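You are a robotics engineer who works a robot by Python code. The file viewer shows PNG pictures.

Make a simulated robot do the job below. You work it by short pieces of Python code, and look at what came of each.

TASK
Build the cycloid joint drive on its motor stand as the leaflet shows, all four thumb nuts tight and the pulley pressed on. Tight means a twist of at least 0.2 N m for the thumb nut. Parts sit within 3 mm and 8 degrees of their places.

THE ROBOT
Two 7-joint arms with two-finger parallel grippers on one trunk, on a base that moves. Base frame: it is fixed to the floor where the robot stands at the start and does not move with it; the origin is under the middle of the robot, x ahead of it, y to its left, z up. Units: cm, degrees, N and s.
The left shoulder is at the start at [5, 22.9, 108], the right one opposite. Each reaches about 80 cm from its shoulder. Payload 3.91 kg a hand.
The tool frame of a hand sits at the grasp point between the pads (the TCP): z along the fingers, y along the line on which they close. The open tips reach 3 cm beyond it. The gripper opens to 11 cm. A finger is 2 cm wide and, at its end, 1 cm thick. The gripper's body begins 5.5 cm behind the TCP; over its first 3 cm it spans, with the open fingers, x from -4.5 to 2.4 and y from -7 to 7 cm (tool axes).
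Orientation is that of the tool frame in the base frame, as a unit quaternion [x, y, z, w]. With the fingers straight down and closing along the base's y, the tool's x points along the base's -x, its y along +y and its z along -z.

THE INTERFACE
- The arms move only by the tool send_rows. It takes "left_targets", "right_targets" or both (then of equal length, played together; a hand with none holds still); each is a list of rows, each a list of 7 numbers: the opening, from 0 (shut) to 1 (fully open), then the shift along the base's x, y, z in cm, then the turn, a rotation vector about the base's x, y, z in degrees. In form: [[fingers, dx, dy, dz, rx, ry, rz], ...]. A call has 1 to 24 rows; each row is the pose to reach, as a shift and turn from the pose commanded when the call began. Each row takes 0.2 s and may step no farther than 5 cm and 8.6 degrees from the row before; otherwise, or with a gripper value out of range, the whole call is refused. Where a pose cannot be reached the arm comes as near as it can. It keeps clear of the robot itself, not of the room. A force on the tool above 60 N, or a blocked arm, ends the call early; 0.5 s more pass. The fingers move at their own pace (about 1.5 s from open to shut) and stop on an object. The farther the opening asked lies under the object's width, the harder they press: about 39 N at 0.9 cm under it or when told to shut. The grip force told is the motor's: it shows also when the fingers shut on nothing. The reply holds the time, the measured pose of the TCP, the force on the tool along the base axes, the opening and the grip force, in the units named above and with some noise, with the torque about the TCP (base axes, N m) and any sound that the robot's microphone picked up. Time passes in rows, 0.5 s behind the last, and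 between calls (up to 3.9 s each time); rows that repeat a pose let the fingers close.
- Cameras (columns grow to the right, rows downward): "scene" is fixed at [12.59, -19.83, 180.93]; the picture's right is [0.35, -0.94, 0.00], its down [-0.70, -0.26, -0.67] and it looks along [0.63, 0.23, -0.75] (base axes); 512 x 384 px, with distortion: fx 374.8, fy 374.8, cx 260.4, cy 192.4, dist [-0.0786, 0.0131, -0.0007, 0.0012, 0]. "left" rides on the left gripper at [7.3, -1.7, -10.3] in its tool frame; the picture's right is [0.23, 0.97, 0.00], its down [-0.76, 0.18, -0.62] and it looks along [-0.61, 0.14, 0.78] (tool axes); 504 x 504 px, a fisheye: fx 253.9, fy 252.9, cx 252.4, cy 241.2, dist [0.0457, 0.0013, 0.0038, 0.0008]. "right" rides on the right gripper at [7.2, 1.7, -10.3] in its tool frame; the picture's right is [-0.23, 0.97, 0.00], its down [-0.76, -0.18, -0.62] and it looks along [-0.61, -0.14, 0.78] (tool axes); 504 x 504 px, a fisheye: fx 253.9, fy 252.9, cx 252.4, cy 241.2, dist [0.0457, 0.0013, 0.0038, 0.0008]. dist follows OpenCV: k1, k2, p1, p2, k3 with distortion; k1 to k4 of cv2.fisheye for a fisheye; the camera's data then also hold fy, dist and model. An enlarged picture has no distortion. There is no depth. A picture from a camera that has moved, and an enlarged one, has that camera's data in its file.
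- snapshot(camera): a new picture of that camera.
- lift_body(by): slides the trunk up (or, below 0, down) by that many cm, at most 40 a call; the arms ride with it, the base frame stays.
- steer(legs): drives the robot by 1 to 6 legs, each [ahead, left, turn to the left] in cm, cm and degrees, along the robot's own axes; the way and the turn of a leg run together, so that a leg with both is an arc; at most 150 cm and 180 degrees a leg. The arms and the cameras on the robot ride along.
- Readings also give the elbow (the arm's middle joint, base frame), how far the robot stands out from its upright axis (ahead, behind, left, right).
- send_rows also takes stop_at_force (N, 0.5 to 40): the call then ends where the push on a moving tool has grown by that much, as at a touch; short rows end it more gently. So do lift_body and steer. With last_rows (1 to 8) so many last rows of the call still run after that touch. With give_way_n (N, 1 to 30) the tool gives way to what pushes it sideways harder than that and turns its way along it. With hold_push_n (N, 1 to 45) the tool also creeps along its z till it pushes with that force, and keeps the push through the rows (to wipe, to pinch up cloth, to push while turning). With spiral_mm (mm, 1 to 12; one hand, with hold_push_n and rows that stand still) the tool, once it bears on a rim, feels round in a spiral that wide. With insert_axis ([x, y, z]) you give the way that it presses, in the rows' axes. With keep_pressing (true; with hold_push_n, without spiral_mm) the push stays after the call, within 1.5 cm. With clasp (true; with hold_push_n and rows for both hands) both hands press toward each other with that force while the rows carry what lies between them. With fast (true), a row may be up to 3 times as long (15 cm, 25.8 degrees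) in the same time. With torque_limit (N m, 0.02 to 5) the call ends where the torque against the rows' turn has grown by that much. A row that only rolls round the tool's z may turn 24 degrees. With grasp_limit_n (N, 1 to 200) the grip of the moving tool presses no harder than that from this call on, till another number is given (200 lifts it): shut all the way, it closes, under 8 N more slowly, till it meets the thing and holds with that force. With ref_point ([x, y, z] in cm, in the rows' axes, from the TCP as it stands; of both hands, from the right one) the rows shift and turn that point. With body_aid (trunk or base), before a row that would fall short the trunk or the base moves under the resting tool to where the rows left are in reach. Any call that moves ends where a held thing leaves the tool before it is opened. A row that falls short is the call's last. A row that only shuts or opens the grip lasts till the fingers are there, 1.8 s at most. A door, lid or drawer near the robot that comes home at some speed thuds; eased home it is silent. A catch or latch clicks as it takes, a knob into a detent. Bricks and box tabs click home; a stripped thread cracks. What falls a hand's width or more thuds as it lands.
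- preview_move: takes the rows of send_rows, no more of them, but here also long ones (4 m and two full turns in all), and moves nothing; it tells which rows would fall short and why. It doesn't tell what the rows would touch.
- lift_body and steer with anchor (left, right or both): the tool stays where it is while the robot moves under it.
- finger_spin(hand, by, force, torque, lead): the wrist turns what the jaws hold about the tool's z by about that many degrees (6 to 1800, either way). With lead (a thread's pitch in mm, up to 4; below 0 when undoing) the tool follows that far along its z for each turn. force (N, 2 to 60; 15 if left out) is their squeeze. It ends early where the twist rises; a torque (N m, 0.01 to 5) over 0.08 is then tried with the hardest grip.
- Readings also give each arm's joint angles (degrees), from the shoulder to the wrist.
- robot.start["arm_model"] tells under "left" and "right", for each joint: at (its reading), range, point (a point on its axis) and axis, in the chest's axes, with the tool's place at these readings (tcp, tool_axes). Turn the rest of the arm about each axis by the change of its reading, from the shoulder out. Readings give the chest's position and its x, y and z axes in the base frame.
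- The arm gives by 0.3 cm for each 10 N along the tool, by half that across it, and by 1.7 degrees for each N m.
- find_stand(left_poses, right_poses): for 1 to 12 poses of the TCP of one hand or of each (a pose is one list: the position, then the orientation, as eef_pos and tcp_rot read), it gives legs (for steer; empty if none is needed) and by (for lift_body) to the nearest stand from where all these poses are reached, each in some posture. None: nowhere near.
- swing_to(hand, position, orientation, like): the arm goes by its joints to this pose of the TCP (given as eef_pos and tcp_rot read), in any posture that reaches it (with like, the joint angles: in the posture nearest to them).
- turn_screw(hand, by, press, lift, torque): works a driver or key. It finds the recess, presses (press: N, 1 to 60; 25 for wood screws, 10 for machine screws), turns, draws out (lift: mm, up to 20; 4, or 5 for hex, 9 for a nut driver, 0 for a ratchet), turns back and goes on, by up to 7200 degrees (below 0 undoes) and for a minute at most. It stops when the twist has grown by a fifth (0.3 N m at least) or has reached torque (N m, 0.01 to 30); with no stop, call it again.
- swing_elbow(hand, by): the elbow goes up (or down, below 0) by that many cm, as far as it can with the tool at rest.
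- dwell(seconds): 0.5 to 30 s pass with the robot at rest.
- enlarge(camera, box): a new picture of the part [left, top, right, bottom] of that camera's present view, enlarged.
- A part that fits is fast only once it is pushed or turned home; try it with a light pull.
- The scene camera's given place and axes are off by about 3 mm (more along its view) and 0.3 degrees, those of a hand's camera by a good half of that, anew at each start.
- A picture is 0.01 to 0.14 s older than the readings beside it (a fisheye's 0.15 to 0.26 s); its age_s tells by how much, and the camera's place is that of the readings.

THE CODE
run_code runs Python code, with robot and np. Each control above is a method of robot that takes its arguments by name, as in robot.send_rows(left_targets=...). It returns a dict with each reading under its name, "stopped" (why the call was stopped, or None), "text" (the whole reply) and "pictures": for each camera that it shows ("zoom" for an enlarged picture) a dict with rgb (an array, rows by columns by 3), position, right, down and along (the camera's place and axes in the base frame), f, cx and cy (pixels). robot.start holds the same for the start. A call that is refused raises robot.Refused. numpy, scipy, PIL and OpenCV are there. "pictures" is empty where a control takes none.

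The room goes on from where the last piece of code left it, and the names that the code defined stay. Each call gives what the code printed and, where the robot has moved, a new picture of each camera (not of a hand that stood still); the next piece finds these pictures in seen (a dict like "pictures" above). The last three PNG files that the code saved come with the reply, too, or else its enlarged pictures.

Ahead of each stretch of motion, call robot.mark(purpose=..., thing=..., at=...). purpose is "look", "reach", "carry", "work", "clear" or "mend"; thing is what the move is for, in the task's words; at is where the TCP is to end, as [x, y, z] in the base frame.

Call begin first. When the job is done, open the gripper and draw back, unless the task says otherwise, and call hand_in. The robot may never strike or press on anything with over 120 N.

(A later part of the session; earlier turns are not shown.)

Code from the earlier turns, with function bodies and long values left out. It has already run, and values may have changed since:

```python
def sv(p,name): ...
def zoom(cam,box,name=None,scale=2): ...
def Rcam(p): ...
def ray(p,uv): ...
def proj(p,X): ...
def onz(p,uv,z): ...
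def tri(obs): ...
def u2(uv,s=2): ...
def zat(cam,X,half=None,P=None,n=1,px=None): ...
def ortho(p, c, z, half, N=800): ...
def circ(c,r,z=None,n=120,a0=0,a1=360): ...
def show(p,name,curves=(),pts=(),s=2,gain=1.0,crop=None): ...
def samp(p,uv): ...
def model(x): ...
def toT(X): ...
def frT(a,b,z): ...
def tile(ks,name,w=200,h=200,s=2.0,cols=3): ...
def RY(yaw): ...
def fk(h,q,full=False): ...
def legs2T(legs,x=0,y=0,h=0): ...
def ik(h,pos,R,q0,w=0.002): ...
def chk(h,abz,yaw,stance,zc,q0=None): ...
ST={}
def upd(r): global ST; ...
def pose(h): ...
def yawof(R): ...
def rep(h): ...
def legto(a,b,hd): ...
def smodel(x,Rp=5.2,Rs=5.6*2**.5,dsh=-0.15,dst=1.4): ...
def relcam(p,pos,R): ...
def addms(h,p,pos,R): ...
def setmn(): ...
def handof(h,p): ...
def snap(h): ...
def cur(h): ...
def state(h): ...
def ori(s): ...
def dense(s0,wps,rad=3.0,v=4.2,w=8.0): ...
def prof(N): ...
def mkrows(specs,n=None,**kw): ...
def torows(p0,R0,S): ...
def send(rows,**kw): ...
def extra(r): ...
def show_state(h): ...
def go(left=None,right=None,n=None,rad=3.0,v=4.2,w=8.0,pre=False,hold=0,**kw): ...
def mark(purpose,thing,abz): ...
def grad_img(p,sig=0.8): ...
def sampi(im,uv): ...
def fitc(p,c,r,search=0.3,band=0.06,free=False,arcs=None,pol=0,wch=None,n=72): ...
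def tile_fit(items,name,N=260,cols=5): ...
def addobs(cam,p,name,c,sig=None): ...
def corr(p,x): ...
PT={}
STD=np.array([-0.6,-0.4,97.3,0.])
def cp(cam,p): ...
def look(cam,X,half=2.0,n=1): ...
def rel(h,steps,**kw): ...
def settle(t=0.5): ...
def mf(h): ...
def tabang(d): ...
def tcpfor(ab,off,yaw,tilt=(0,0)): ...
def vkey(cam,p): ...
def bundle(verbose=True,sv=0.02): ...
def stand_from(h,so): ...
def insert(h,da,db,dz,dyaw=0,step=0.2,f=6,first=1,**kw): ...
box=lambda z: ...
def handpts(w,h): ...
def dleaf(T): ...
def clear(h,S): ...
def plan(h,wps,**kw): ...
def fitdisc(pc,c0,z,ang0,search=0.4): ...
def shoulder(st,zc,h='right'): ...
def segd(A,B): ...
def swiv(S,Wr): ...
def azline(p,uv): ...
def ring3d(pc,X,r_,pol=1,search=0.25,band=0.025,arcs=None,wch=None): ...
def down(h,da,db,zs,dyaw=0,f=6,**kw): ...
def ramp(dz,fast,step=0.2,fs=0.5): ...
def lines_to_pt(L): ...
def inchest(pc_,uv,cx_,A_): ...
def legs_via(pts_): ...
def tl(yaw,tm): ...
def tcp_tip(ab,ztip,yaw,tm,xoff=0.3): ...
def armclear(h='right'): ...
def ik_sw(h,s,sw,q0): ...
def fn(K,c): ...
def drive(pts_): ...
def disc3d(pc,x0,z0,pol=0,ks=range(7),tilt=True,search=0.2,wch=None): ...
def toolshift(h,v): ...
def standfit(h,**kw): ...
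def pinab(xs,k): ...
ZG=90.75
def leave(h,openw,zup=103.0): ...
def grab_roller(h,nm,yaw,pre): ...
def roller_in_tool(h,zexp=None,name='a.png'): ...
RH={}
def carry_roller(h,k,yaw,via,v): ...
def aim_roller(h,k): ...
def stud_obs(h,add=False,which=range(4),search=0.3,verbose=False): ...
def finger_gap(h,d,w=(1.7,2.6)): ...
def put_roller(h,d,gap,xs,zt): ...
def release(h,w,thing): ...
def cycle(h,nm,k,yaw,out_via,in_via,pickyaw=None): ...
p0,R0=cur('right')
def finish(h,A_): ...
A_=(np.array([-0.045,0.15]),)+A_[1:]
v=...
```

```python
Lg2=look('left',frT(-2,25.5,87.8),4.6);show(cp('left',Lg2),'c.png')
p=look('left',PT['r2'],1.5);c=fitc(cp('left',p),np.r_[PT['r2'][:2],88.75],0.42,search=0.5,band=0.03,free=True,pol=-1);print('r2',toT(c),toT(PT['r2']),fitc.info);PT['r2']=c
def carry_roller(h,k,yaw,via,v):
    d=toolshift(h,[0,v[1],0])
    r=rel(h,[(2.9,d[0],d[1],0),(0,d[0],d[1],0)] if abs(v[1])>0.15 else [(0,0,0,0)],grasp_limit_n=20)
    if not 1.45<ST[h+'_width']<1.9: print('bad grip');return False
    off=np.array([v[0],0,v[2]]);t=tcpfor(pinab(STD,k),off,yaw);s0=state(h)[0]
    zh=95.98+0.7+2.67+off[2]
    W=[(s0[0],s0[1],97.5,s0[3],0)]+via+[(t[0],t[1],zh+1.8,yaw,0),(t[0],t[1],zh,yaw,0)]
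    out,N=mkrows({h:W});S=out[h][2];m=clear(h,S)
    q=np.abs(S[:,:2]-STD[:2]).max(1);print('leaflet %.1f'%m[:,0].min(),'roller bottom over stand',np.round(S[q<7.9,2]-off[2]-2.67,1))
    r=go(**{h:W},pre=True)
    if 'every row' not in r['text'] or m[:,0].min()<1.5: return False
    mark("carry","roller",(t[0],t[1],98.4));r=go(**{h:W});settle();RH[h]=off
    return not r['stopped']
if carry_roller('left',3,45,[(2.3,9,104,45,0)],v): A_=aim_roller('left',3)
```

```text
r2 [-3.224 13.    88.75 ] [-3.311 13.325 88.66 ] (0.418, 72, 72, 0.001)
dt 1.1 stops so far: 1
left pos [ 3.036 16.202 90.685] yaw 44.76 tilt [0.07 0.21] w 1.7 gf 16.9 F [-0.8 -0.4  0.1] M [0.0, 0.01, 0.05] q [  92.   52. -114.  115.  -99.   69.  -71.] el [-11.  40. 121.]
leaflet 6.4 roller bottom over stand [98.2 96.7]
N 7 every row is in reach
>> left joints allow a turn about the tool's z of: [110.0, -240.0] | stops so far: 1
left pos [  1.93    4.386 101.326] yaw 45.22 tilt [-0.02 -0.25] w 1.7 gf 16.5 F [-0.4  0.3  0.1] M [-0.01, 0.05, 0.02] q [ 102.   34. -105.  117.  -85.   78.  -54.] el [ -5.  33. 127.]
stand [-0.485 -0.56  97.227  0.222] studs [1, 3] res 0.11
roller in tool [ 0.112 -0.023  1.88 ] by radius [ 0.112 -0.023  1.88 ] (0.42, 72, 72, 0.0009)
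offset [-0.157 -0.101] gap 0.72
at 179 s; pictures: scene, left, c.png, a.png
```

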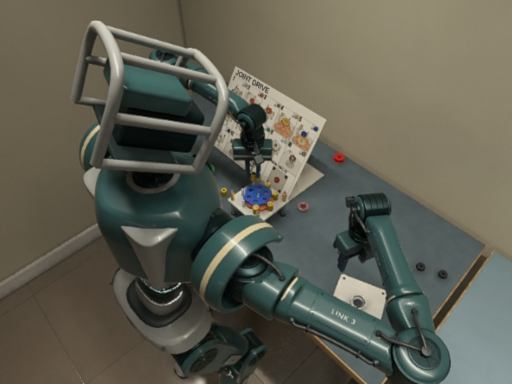

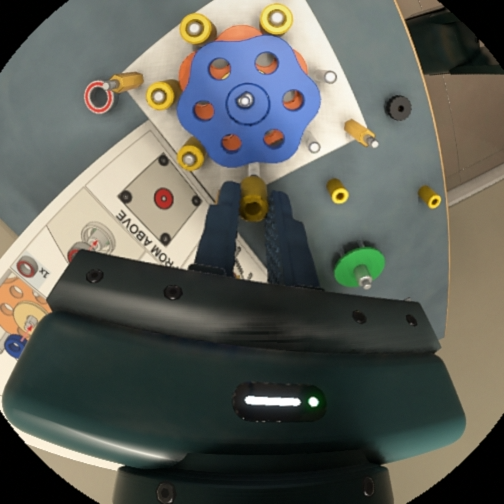

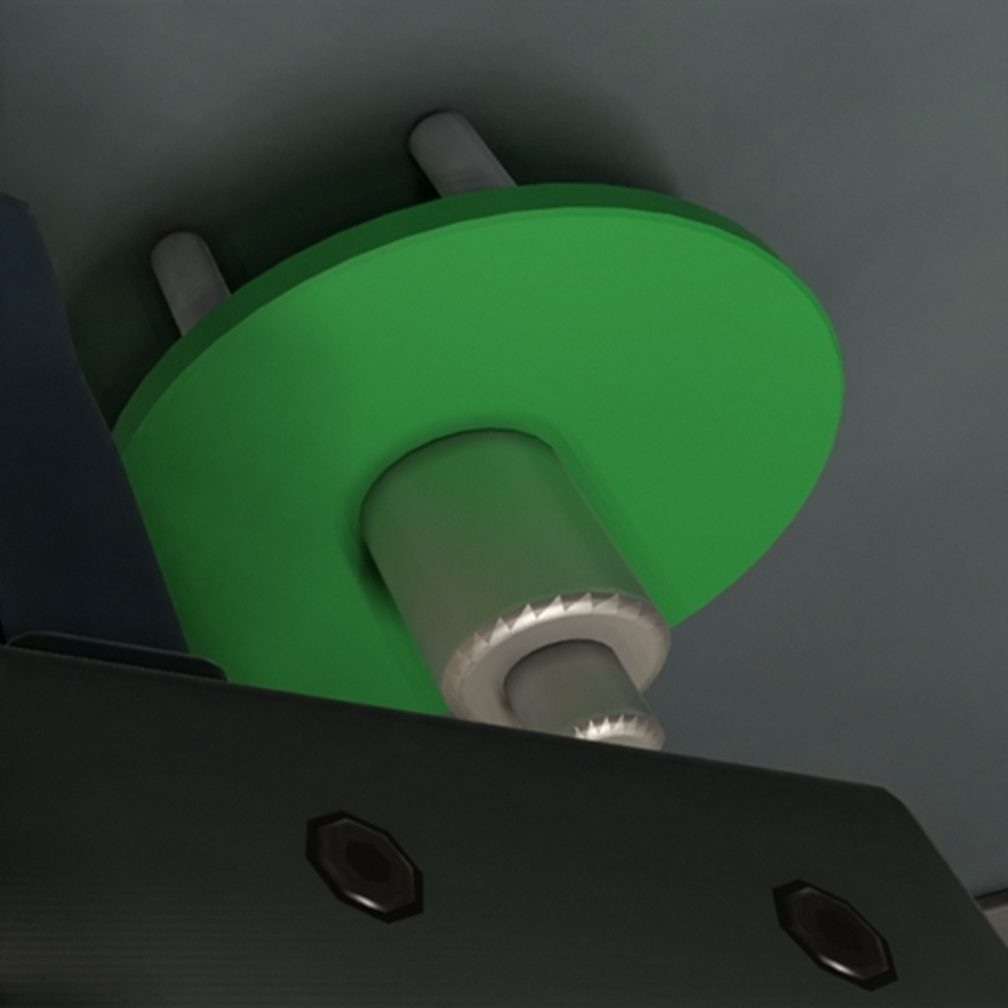

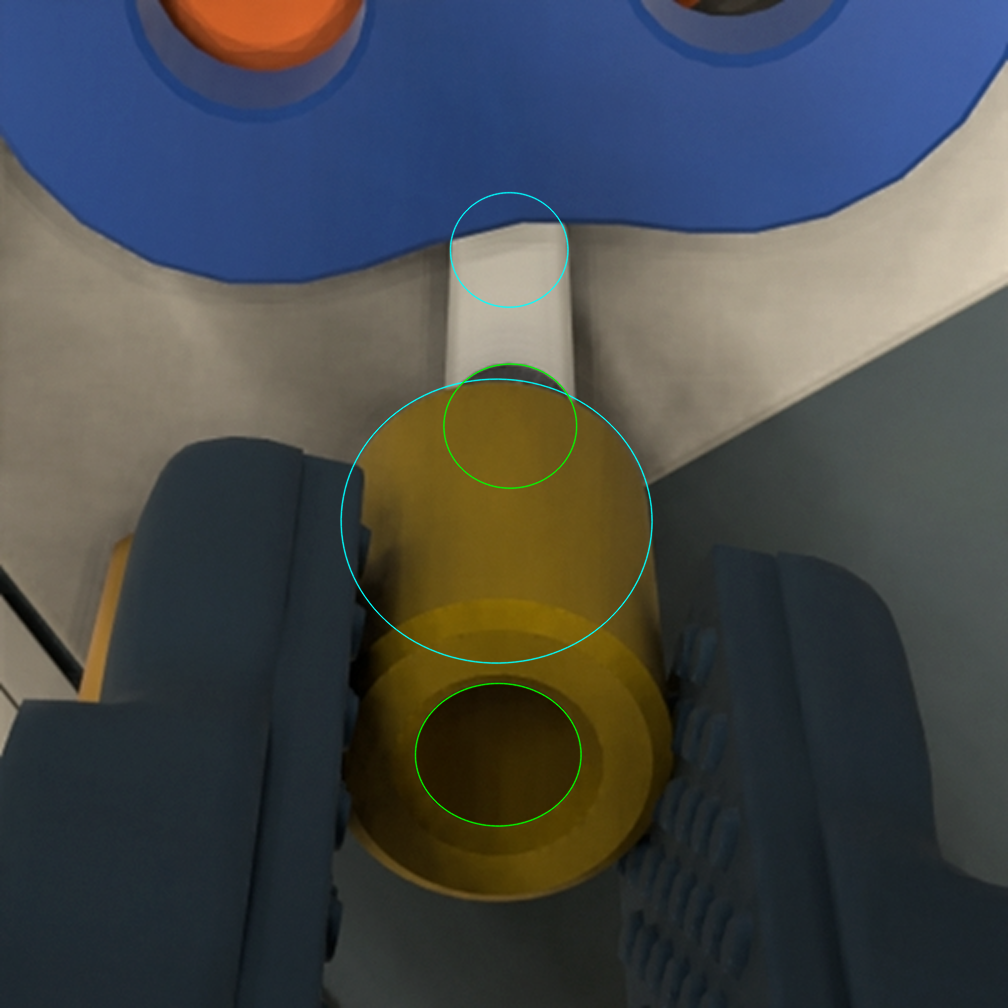

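```python
Lg3=look('left',frT(-2,25.5,87.8),4.6)
if finish('left',A_):
    A_=cycle('left','r2',4,35,[leave('left',2.6,102.8),(-3.2,13.3,102,35,3.3)],[(-3.0,9.5,104,35,0)])
```

```text
finger-disc gap -0.77 descend 2.92 of 3.62
dt 2.8 stops so far: 1
left pos [ 1.824  4.218 98.338] yaw 45.27 tilt [-0.16 -0.21] w 1.7 gf 16.7 F [-1.8 -1.6  0.2] M [-0.04, 0.12, 0.05] q [  99.   33. -107.  117.  -89.   75.  -53.] el [ -5.  33. 125.]
went 2.76
dt 0.7 stops so far: 1
left pos [ 1.858  4.26  98.309] yaw 45.29 tilt [-0.15 -0.21] w 2.61 gf 0.0 F [ 0.5  0.1 -0.2] M [0.03, 0.01, 0.01] q [  99.   33. -107.  117.  -89.   75.  -53.] el [ -5.  33. 125.]
clear leaflet 10.1 stand [0.  2.  2.  3.1 3.5 3.1 0.3 0.1]
N 8 every row is in reach
>> left joints allow a turn about the tool's z of: [110.0, -240.0] | stops so far: 1
left pos [-3.413 13.004 90.704] yaw 35.04 tilt [-0.03  0.17] w 3.35 gf 0.0 F [0.7 0.9 0. ] M [-0.01, 0.01, -0.04] q [  90.   51. -116.  128. -106.   70.  -66.] el [-10.  40. 121.]
roller in tool [ 0.343 -0.046  1.955] by radius [0.034 0.03  2.501] (0.402, 72, 72, 0.0017)
dt 1.0 stops so far: 1
left pos [-3.426 13.016 90.706] yaw 35.05 tilt [-0.04  0.14] w 1.67 gf 18.5 F [-0.1 -1.2  0.1] M [0.0, -0.04, -0.01] q [  90.   51. -116.  128. -106.   70.  -66.] el [-10.  40. 121.]
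leaflet 12.3 roller bottom over stand [99.  98.1 96.7]
N 7 every row is in reach
>> left joints allow a turn about the tool's z of: [110.0, -230.0] | stops so far: 1
left pos [ -2.211   4.363 101.406] yaw 35.09 tilt [ 0.48 -0.32] w 1.67 gf 18.1 F [0.  0.7 0.5] M [-0.02, -0.01, -0.01] q [ 103.   35. -105.  126.  -86.   78.  -57.] el [ -5.  34. 127.]
stand [-0.417 -0.496 97.309  0.273] studs [0, 1, 2, 3] res 0.32
roller in tool [ 0.025 -0.02   1.958] by radius [ 0.025 -0.02   1.958] (0.42, 55, 72, 0.002)
offset [-0.495 -0.194] gap 0.90
at 188 s; pictures: scene, left, c.png, b.png, a.png
```

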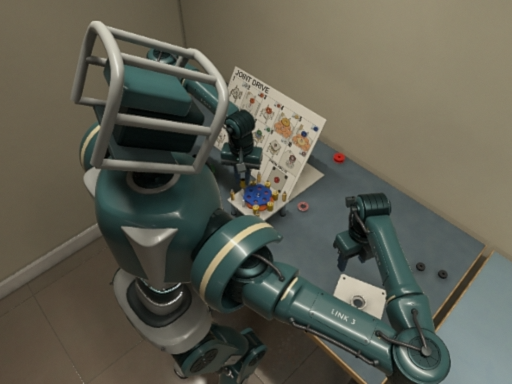

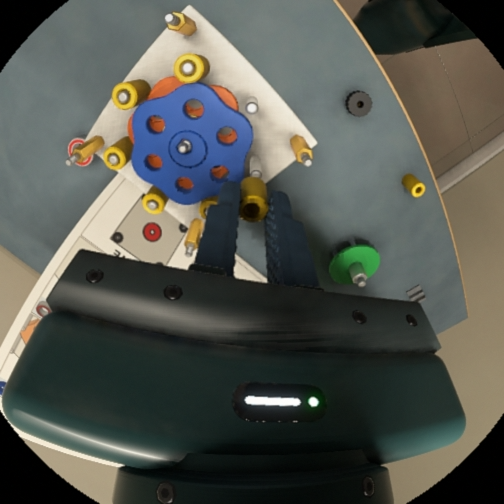

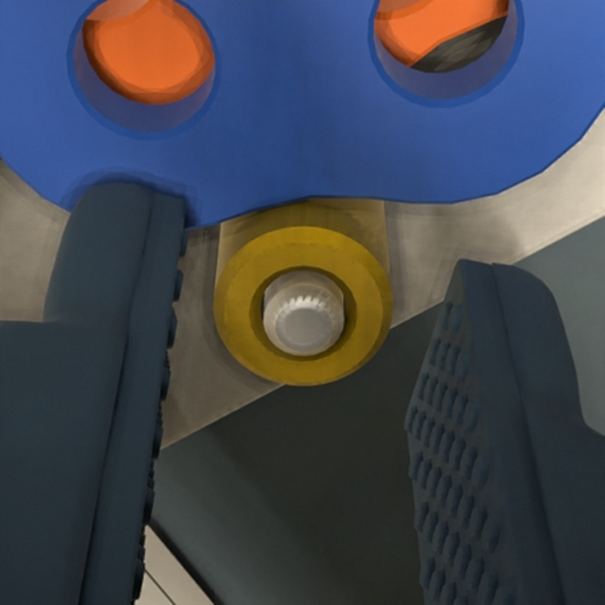

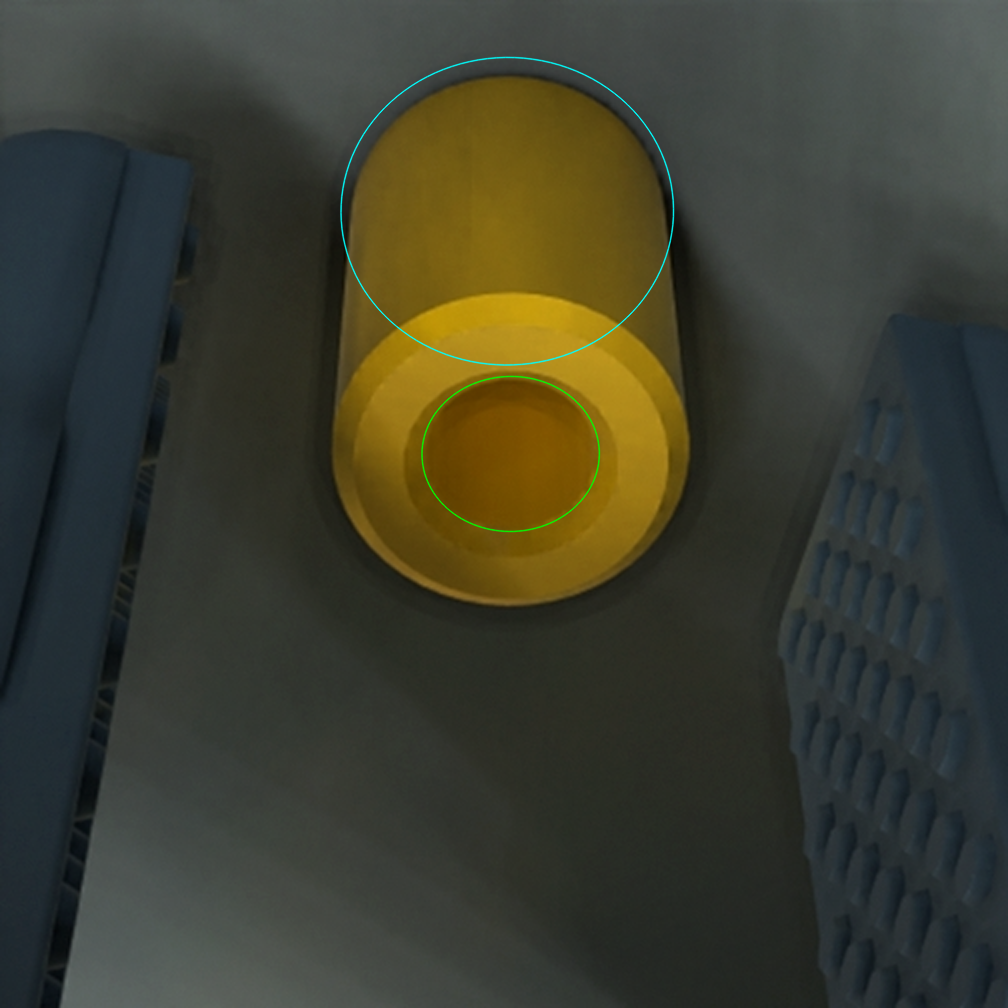

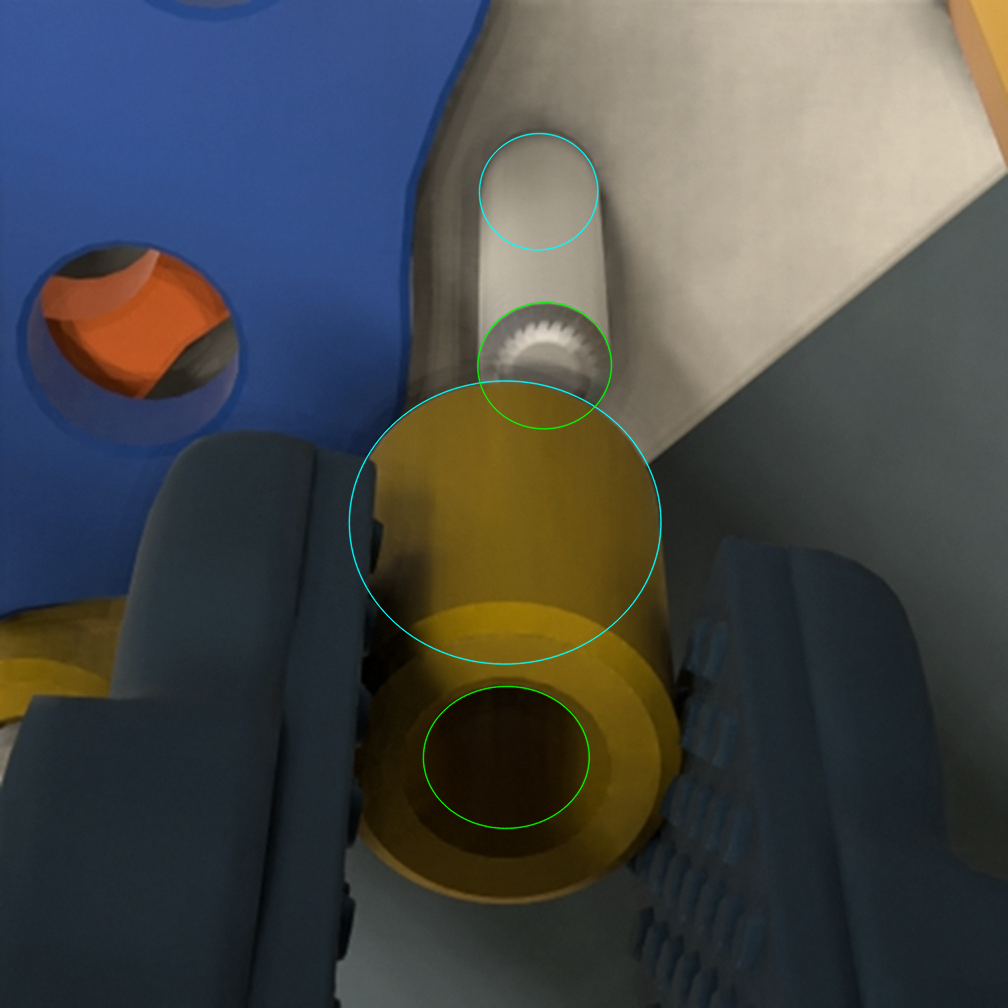

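```python
Lg4=look('left',frT(-2,25.5,87.8),4.6)
p=look('left',PT['r3'],1.5);c=fitc(cp('left',p),np.r_[PT['r3'][:2],88.72],0.42,search=0.5,band=0.03,free=True,pol=-1);print('r3',toT(c),toT(PT['r3']),fitc.info)
PT['r3']=(c+PT['r3'])/2
p=look('left',PT['n1'],1.5);c=fitc(cp('left',p),PT['n1'],0.335,search=0.5,band=0.03,free=True,pol=-1);print('n1',toT(c),toT(PT['n1']),fitc.info)
def cycle(h,nm,k,yaw,out_via,in_via,pickyaw=None):
    pickyaw=yaw if pickyaw is None else pickyaw
    if not grab_roller(h,nm,pickyaw,out_via): return None
    v,v3,inf=roller_in_tool(h,88.75,name='b.png')
    if inf[1]<55 or abs(v3[1])>0.45 or abs(v3[0])>0.6: print('check grasp');return None
    if not carry_roller(h,k,yaw,in_via,np.array([v3[0],v3[1],v[2]])): return None
    return aim_roller(h,k)
if finish('left',A_):
    A_=cycle('left','r3',5,45,[leave('left',2.6,102.8),(-12,17.5,100.5,50,3.3)],[(-9,7,104,47,0)],pickyaw=55)
```

```text
r3 [-13.856  19.54   88.72 ] [-13.848  19.755  88.66 ] (0.42, 72, 72, 0.0031)
n1 [-12.881   7.718  87.382] [-12.859   7.814  87.382] (0.352, 72, 72, 0.0047)
finger-disc gap -1.70 descend 3.17 of 3.80
dt 2.9 stops so far: 1
left pos [-2.707  4.24  98.141] yaw 34.92 tilt [ 0.03 -0.19] w 1.67 gf 18.1 F [-1.9 -2.   0.5] M [-0.02, 0.11, -0.01] q [  99.   34. -108.  126.  -91.   75.  -55.] el [ -5.  33. 125.]
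went 3.29
dt 0.6 stops so far: 1
left pos [-2.653  4.362 98.213] yaw 34.92 tilt [ 0.14 -0.09] w 2.58 gf 0.0 F [0.3 0.1 0.7] M [-0.01, -0.03, 0.01] q [  99.   34. -108.  126.  -92.   75.  -55.] el [ -5.  33. 125.]
clear leaflet 13.9 stand [0.  1.2 1.9 2.  4.8 8.  9.  8.4 8.2 8.2]
N 10 left hand would fall short: row 5, 6, 7, 8, 9, 10 (row 5: joint 4 at its end (1 is at the shoulder); short by 1.0 cm and 1.0 degrees; the last pose is in reach with the trunk moved by 5.0 cm; with body_aid the robot looks for a place from which the rows are in reach)
at 192 s; pictures: scene, left, c.png
```

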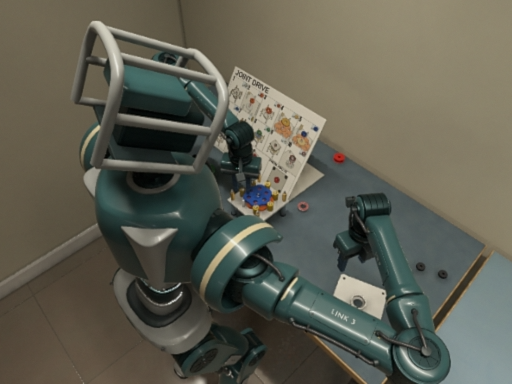

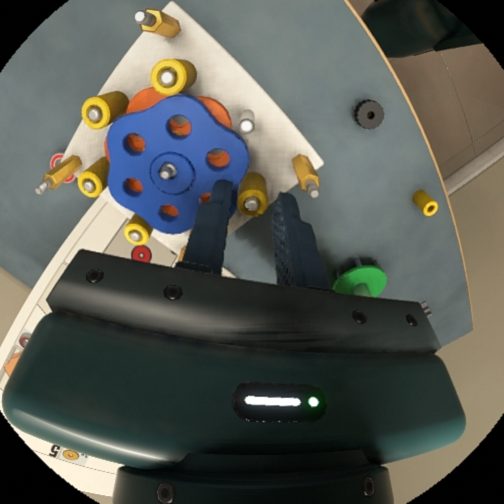

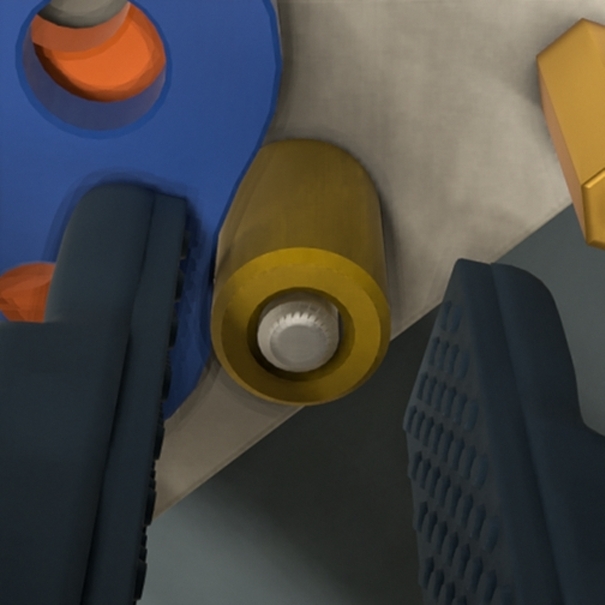

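```python
mark("reach","roller",(*toT(PT['r3'])[:2],ZG))
r=upd(robot.lift_body(by=6.5));print(ST['chest position'],extra(r))
show(cp('left',look('left',frT(-2.67,4.26,95.5),3)),'c.png',s=1.2)
ab=toT(PT['r3']);W=[(-9,16,99,48,3.3),(ab[0],ab[1],94.5,55,3.3),(ab[0],ab[1],ZG,55,3.3)]
out,N=mkrows({'left':W});print(np.round(clear('left',out['left'][2]).T[:2],1))
r=go(left=W,pre=True)
if 'every row' in r['text']:
    r=go(left=W,hold=2);v,v3,inf=roller_in_tool('left',88.75,name='b.png')
    Lg5=look('left',frT(-2,25.5,87.8),4.6)
    if inf[1]>55 and abs(v3[1])<0.45 and abs(v3[0])<0.6 and carry_roller('left',5,45,[(-9,7,104,47,0)],np.array([v3[0],v3[1],v[2]])): A_=aim_roller('left',5)
```

```text
[49.04, 17.34, 127.76] stops so far: 1
[[16.8 17.3 18.  18.7 19.7 21.1 20.8 20. ]
 [ 3.5  2.3  2.5  5.3  7.4  7.9  8.2  8.2]]
N 8 left hand would fall short: row 6 (row 6: joint 4 at its end (1 is at the shoulder); short by 1.1 cm and 1.0 degrees; another posture of the arm reaches the last pose; with body_aid the robot looks for a place from which the rows are in reach)
at 193 s; pictures: scene, right, left, c.png
```

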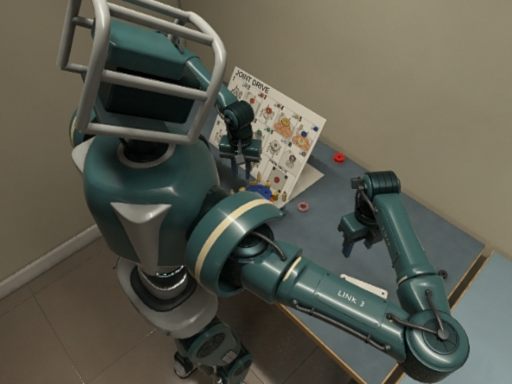

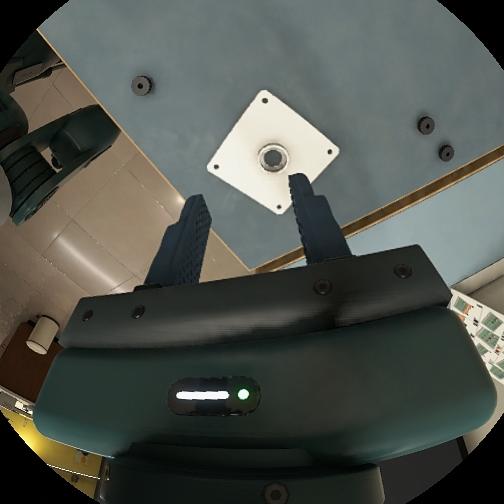

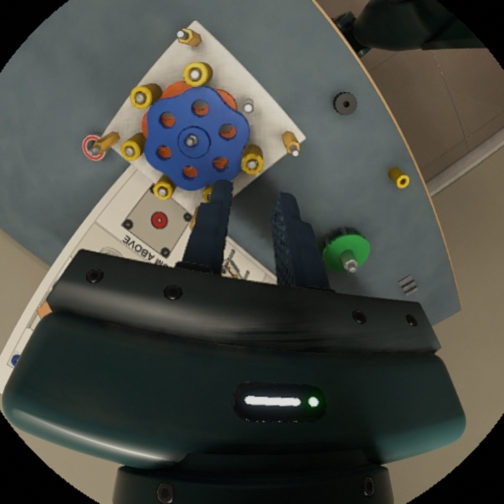

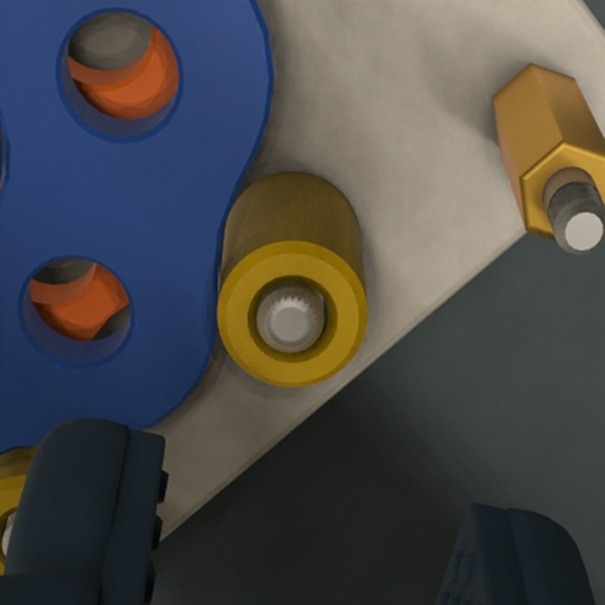

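```python
W=[(-9,16.5,98,48,3.3),(ab[0],ab[1],92.7,55,3.3),(ab[0],ab[1],ZG,55,3.3)]
r=go(left=W,pre=True,rad=1.0,v=3)
if 'every row' in r['text']:
    r=go(left=W,hold=2,rad=1.0,v=3);v,v3,inf=roller_in_tool('left',88.75,name='b.png')
    Lg5=look('left',frT(-2,25.5,87.8),4.6)
    if inf[1]>55 and abs(v3[1])<0.45 and abs(v3[0])<0.6:
        d=toolshift('left',[0,v3[1],0]);r=rel('left',[(2.9,d[0],d[1],0),(0,d[0],d[1],0)],grasp_limit_n=20)
        off=np.array([v3[0],0,v[2]]);t=tcpfor(pinab(STD,5),off,45);s0=state('left')[0];zh=95.98+0.7+2.67+off[2]
        W=[(s0[0],s0[1],92.3,55,0),(-9,16.5,98.5,50,0),(-6.5,9,104,47,0),(t[0],t[1],zh+2,45,0),(t[0],t[1],zh,45,0)]
        r=go(left=W,pre=True,rad=2)
        if 'every row' in r['text'] and 1.45<ST['left_width']<1.9:
            mark("carry","roller",(t[0],t[1],98.4));r=go(left=W,rad=2);settle();RH['left']=off;A_=aim_roller('left',5)
```

```text
N 11 every row is in reach
>> left joints allow a turn about the tool's z of: [130.0, -220.0] | stops so far: 1
left pos [-13.933  19.756  90.814] yaw 55.08 tilt [-0.18 -0.09] w 3.37 gf 0.0 F [-1.1  0.6 -0.2] M [0.01, -0.02, -0.02] q [  74.   70. -122.  139. -133.   66.  -46.] el [-20.  46. 123.]
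roller in tool [ 0.166 -0.084  2.064] by radius [ 0.166 -0.084  2.064] (0.42, 72, 72, 0.0018)
dt 1.5 stops so far: 1
left pos [-13.87   19.73   90.866] yaw 55.08 tilt [-0.18 -0.12] w 1.69 gf 18.8 F [-0.3  0.5  0.3] M [0.0, -0.04, 0.02] q [  74.   70. -122.  139. -133.   66.  -46.] el [-20.  46. 123.]
N 10 every row is in reach
>> left joints allow a turn about the tool's z of: [130.0, -210.0] | stops so far: 1
left pos [ -5.403   0.824 101.282] yaw 45.07 tilt [0.29 0.18] w 1.7 gf 18.8 F [-0.1 -0.5 -0.1] M [0.01, 0.03, -0.01] q [  88.   27. -104.  126. -100.   79.  -36.] el [ -3.  30. 127.]
stand [-0.374 -0.378 97.212  0.216] studs [0, 1] res 0.12
roller in tool [ 0.204 -0.038  2.064] by radius [ 0.154 -0.025  2.153] (0.417, 64, 72, 0.0013)
offset [0.096 0.069] gap 0.75
at 200 s; pictures: scene, left, b.png, a.png
```

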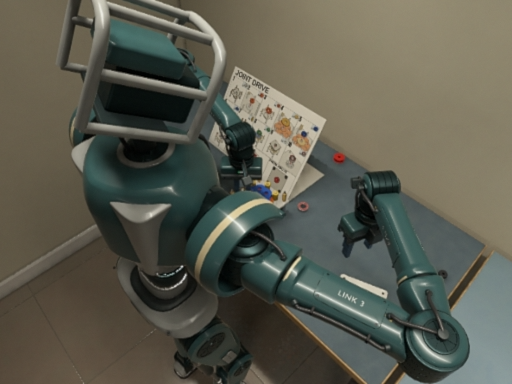

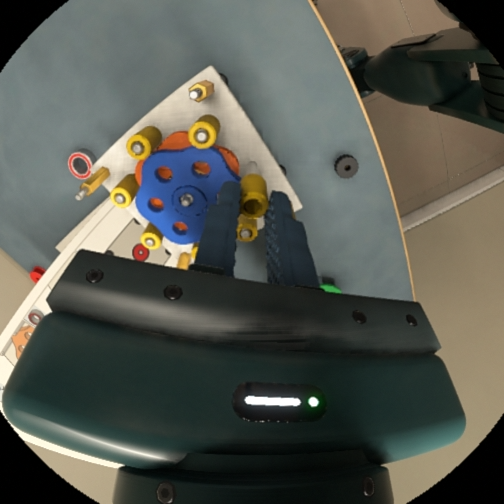

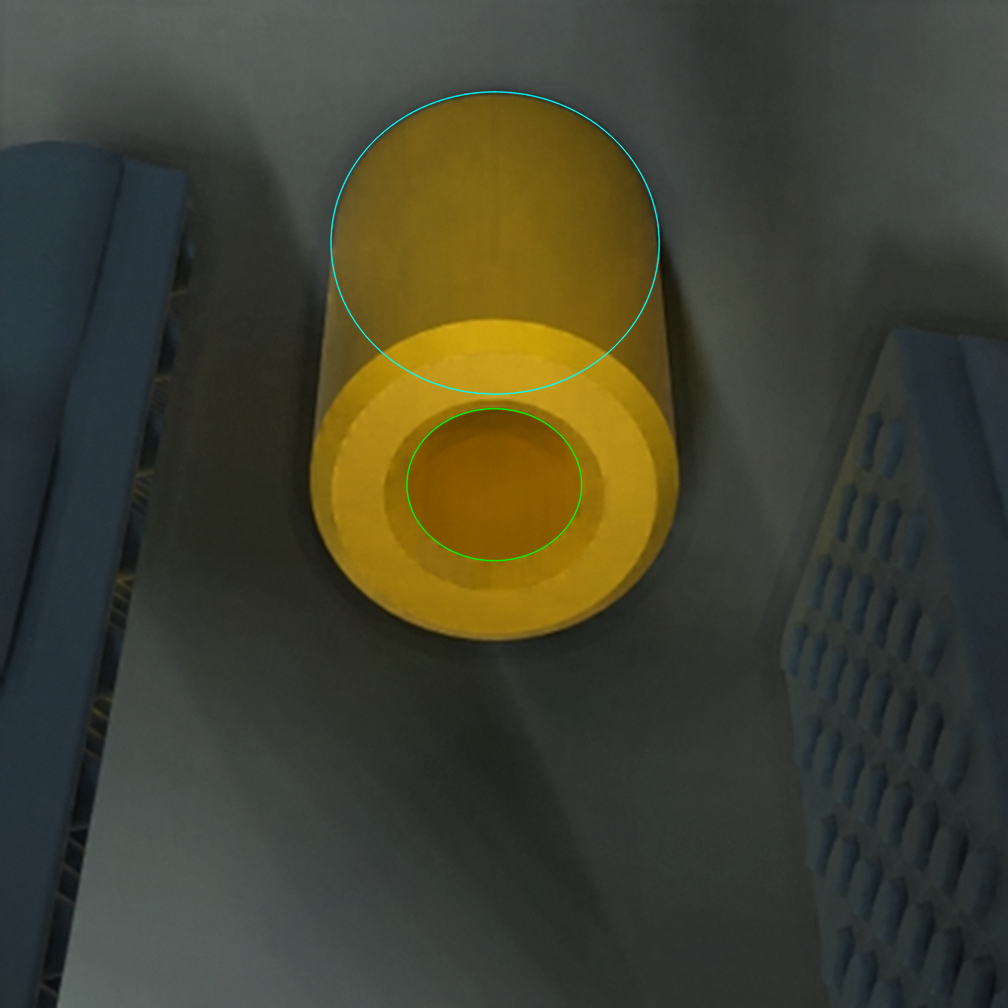

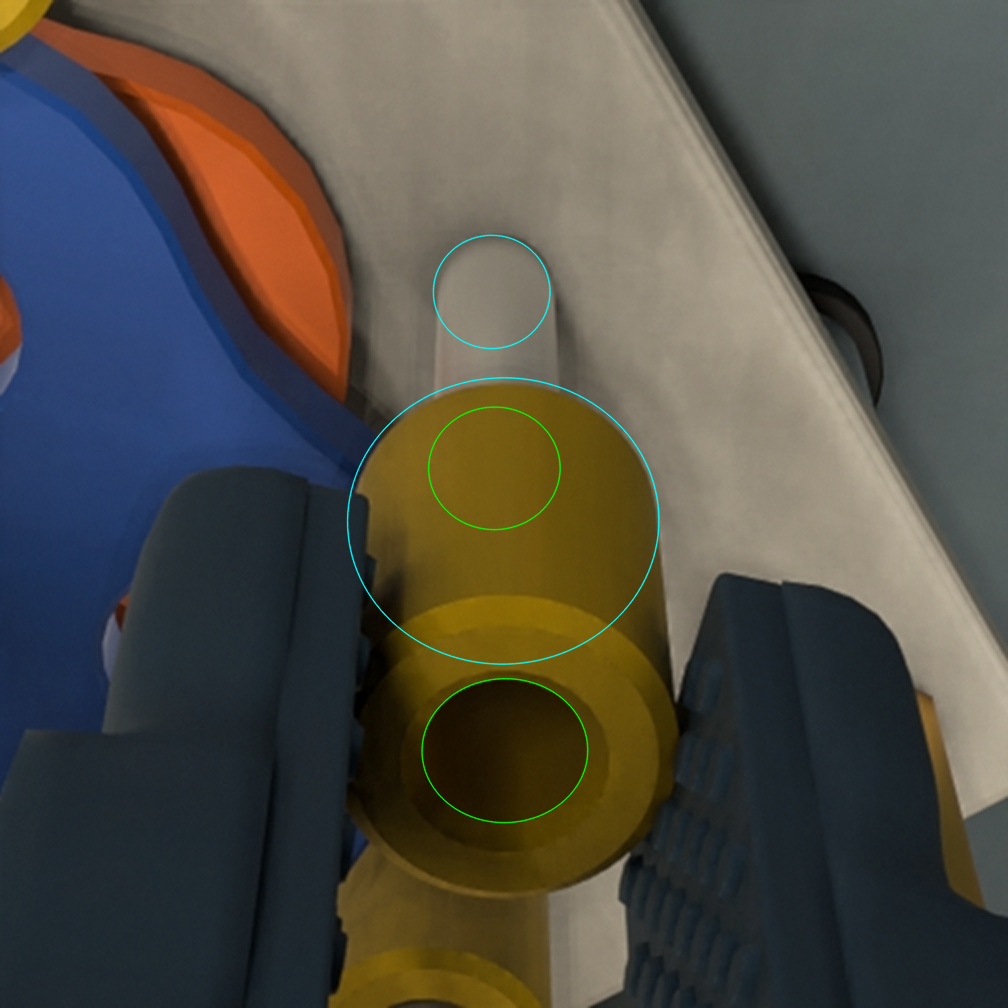

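```python
A_=(A_[0]+[-0.03,-0.02],)+A_[1:]
ok=finish('left',A_);print(ok)
settle()
def roller_heights(h,ks=range(7)):
    xs=standfit(h);it=[]
    for k in ks:
        pin=pinab(xs,k);X=frT(*pin,xs[2]-1.5);p=look(h,X,1.3);pc=cp(h,p)
        c=fitc(pc,X,0.78,search=0.45,band=0.03,free=True,pol=0);inf=fitc.info
        d=ray(pc,proj(pc,c));o=pc['position'];t=((X[:2]-o[:2])@d[:2])/(d[:2]@d[:2]);P=o+t*d
        print(k,'top over plate %.2f'%(P[2]-xs[2]+4.3),'miss %.2f'%np.linalg.norm(P[:2]-X[:2]),'view %.0f'%np.degrees(np.arccos(-d[2])),inf);it.append((pc,c,0.78))
    tile_fit(it,'b.png',cols=4,N=250)
roller_heights('left')
```

```text
finger-disc gap -1.37 descend 3.13 of 3.65
dt 2.6 stops so far: 1 | stopped in row 10 (left hand): the force on the tool changed by as much as was asked; the commanded pose now lies on the row's line, as far along as the tool got
left pos [-5.339  0.706 99.426] yaw 44.94 tilt [0.08 0.22] w 1.7 gf 18.8 F [-2.1 -1.6 -1.7] M [-0.05, 0.04, -0.01] q [  86.   27. -106.  125. -103.   78.  -37.] el [ -3.  30. 125.]
went 1.87
False
stand [-0.415 -0.566 97.214  0.135] studs [0, 1] res 0.11
0 top over plate 2.68 miss 0.00 view 32 (0.796, 67, 72, 0.0051)
1 top over plate 2.69 miss 0.01 view 43 (0.783, 62, 72, 0.0019)
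2 top over plate 2.47 miss 0.14 view 47 (0.755, 39, 72, 0.0106)
3 top over plate 2.72 miss 0.08 view 46 (0.785, 58, 72, 0.0137)
4 top over plate 2.75 miss 0.03 view 40 (0.783, 54, 72, 0.0023)
5 top over plate 3.50 miss 0.13 view 29 (0.786, 50, 72, 0.0113)
6 top over plate 2.63 miss 0.01 view 20 (0.785, 72, 72, 0.0005)
at 203 s; pictures: scene, left, a.png, b.png
```

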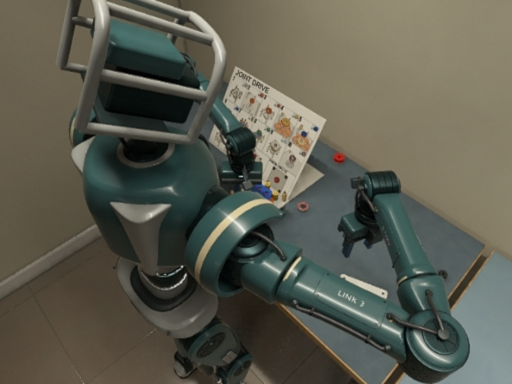

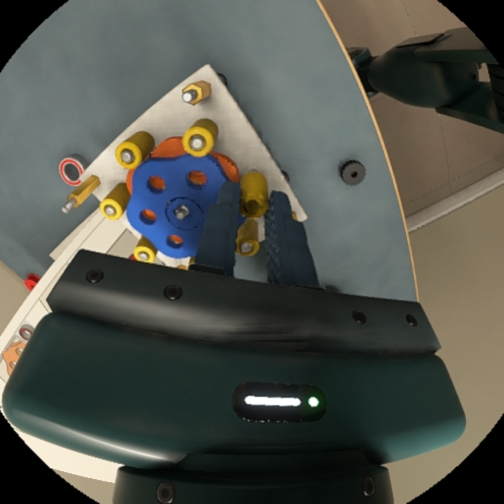

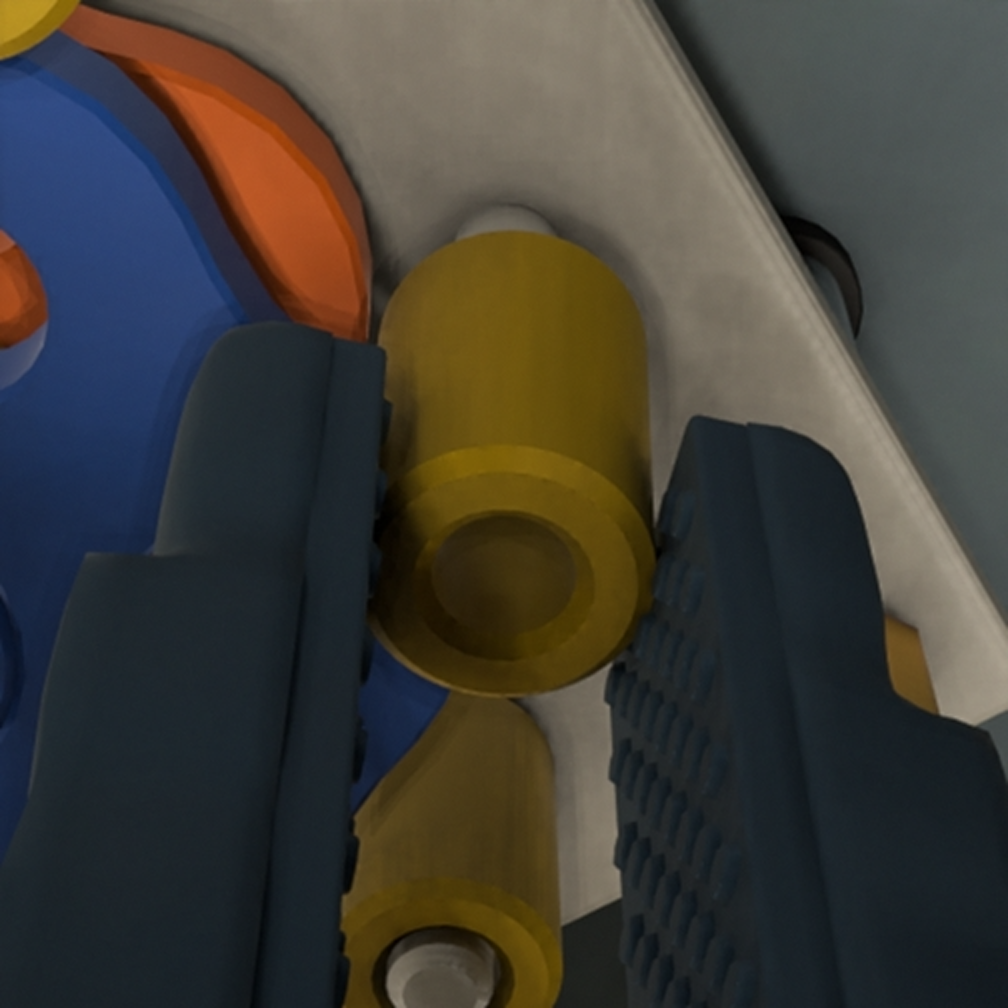

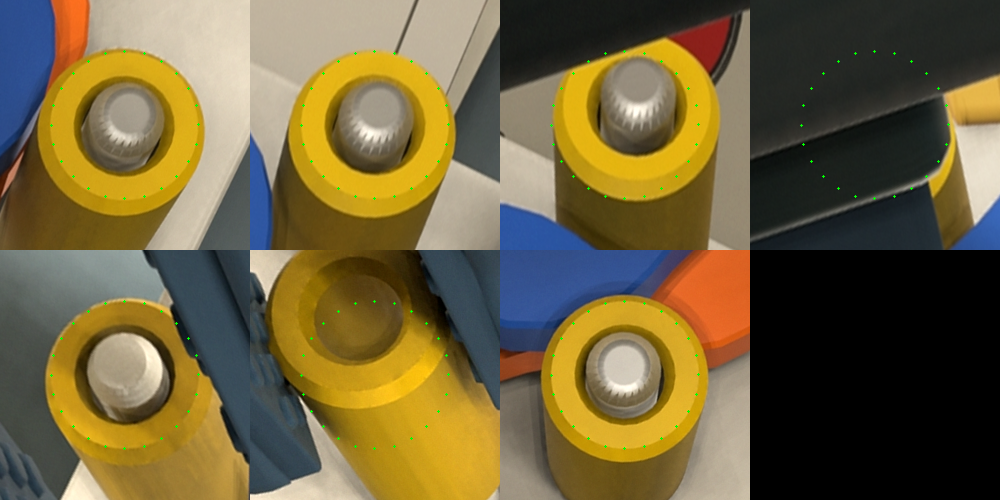

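```python
import inspect
h='left'
show_state(h)
p0,R0=cur(h)
show(cp(h,look(h,p0+R0.apply([0,0,3.5]),3)),'a.png')
print(standfit(h))
print(pinab(standfit(h),5))
```

```text
left pos [-5.335  0.709 99.423] yaw 44.94 tilt [0.07 0.24] w 1.7 gf 18.9 F [-2.7 -2.4 -1.5] M [-0.07, 0.07, -0.02] q [  86.   27. -106.  125. -103.   78.  -37.] el [ -3.  30. 125.]
stand [-0.415 -0.566 97.214  0.135] studs [0, 1] res 0.11
[-0.415 -0.566 97.214  0.135]
stand [-0.415 -0.566 97.213  0.135] studs [0, 1] res 0.11
[-5.488  0.579]
at 203 s; pictures: a.png
```

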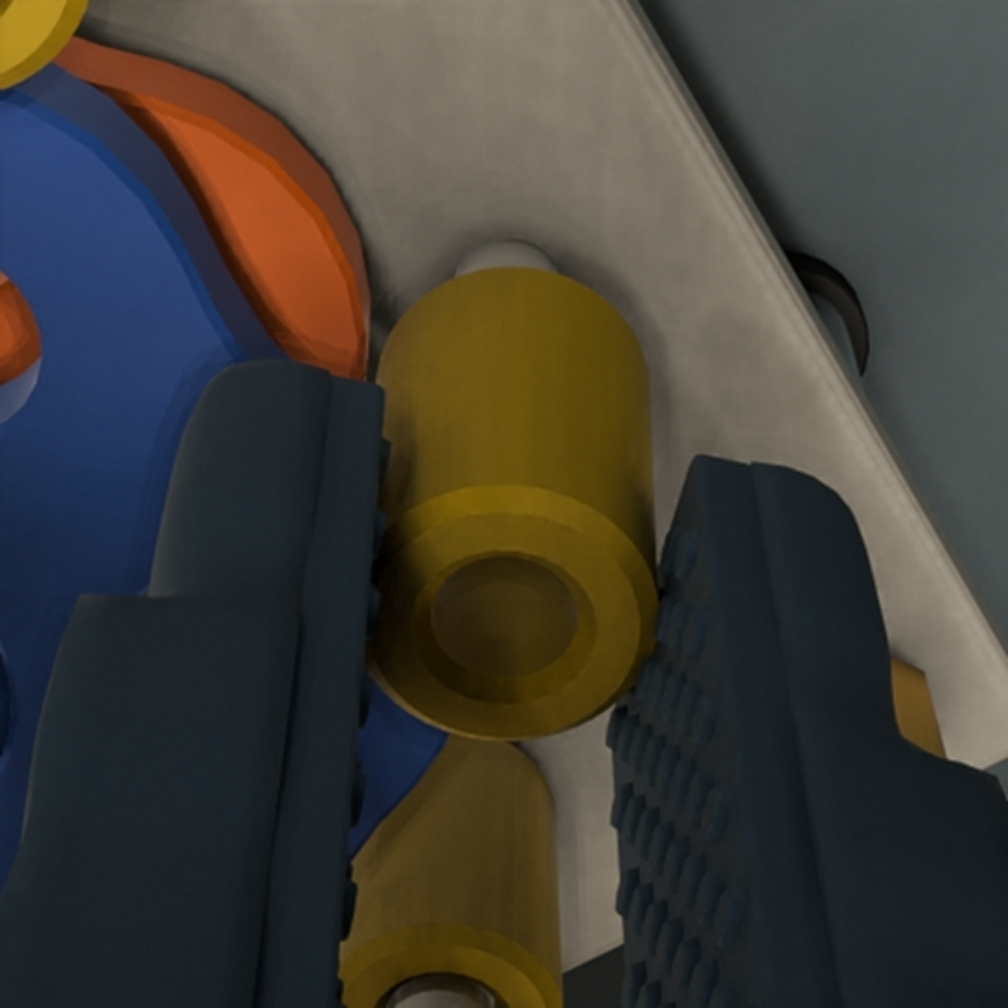

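```python
h='left'
mark("work","seventh roller",(-5.4,0.63,98.25))
r=down(h,-0.07,-0.07,[0]+ramp(1.2,0,step=0.2),f=12)
settle();print(mf(h))
p0,R0=cur(h)
show(cp(h,look(h,p0+R0.apply([0,0,3.5]),3)),'a.png')
print(standfit(h))
```

```text
dt 1.7 stops so far: 1
left pos [-5.308  0.782 98.505] yaw 45.05 tilt [0.17 0.08] w 1.7 gf 19.0 F [-2.4 -0.8  2.3] M [-0.02, 0.05, 0.03] q [  85.   27. -107.  124. -104.   77.  -36.] el [ -3.  30. 125.]
[-2.31 -1.93  1.92]
stand [-0.321 -0.421 97.31   0.252] studs [0, 1] res 0.05
[-0.321 -0.421 97.31   0.252]
at 206 s; pictures: scene, left, a.png
```

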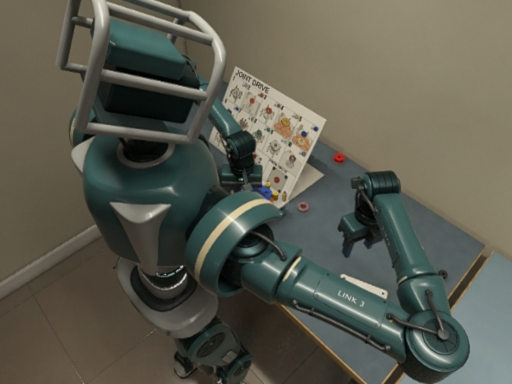

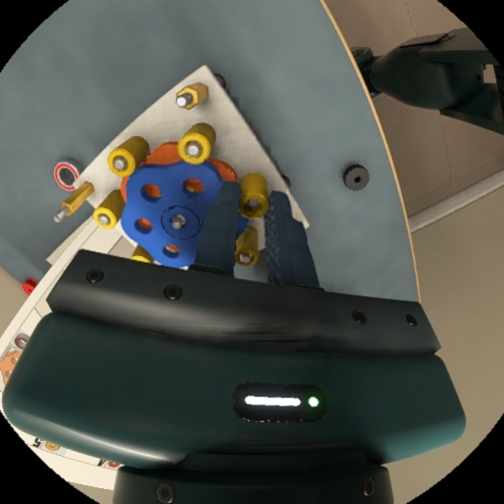

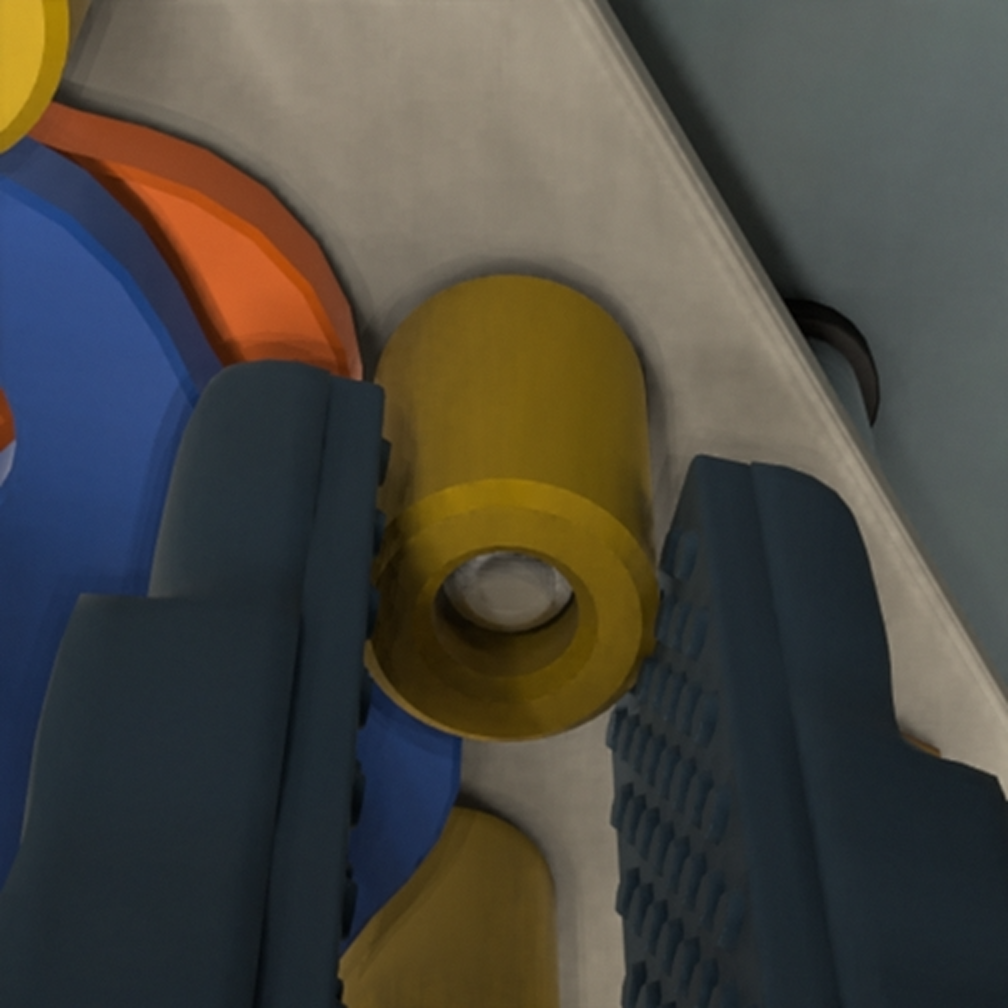

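```python
h='left'
release(h,2.6,"seventh roller")
settle()
p0,R0=cur(h)
show(cp(h,look(h,p0+R0.apply([0,0,3.5]),3)),'a.png')
roller_heights('left',ks=[5,6,0,1,4])
```

```text
dt 0.6 stops so far: 1
left pos [-5.151  0.726 98.361] yaw 44.93 tilt [ 0.42 -0.03] w 2.62 gf 0.1 F [-0.2  0.7 -0.2] M [-0.02, 0.0, -0.02] q [  85.   27. -107.  124. -105.   77.  -36.] el [ -3.  30. 125.]
stand [-0.253 -0.579 97.266  0.112] studs [0, 1] res 0.07
5 top over plate 2.78 miss 0.02 view 30 (0.8, 59, 72, 0.0091)
6 top over plate 2.63 miss 0.01 view 22 (0.785, 68, 72, 0.0006)
0 top over plate 2.68 miss 0.01 view 34 (0.792, 66, 72, 0.0036)
1 top over plate 2.69 miss 0.00 view 45 (0.781, 63, 72, 0.0033)
4 top over plate 2.77 miss 0.04 view 43 (0.784, 59, 72, 0.0012)
at 207 s; pictures: scene, left, a.png, b.png
```

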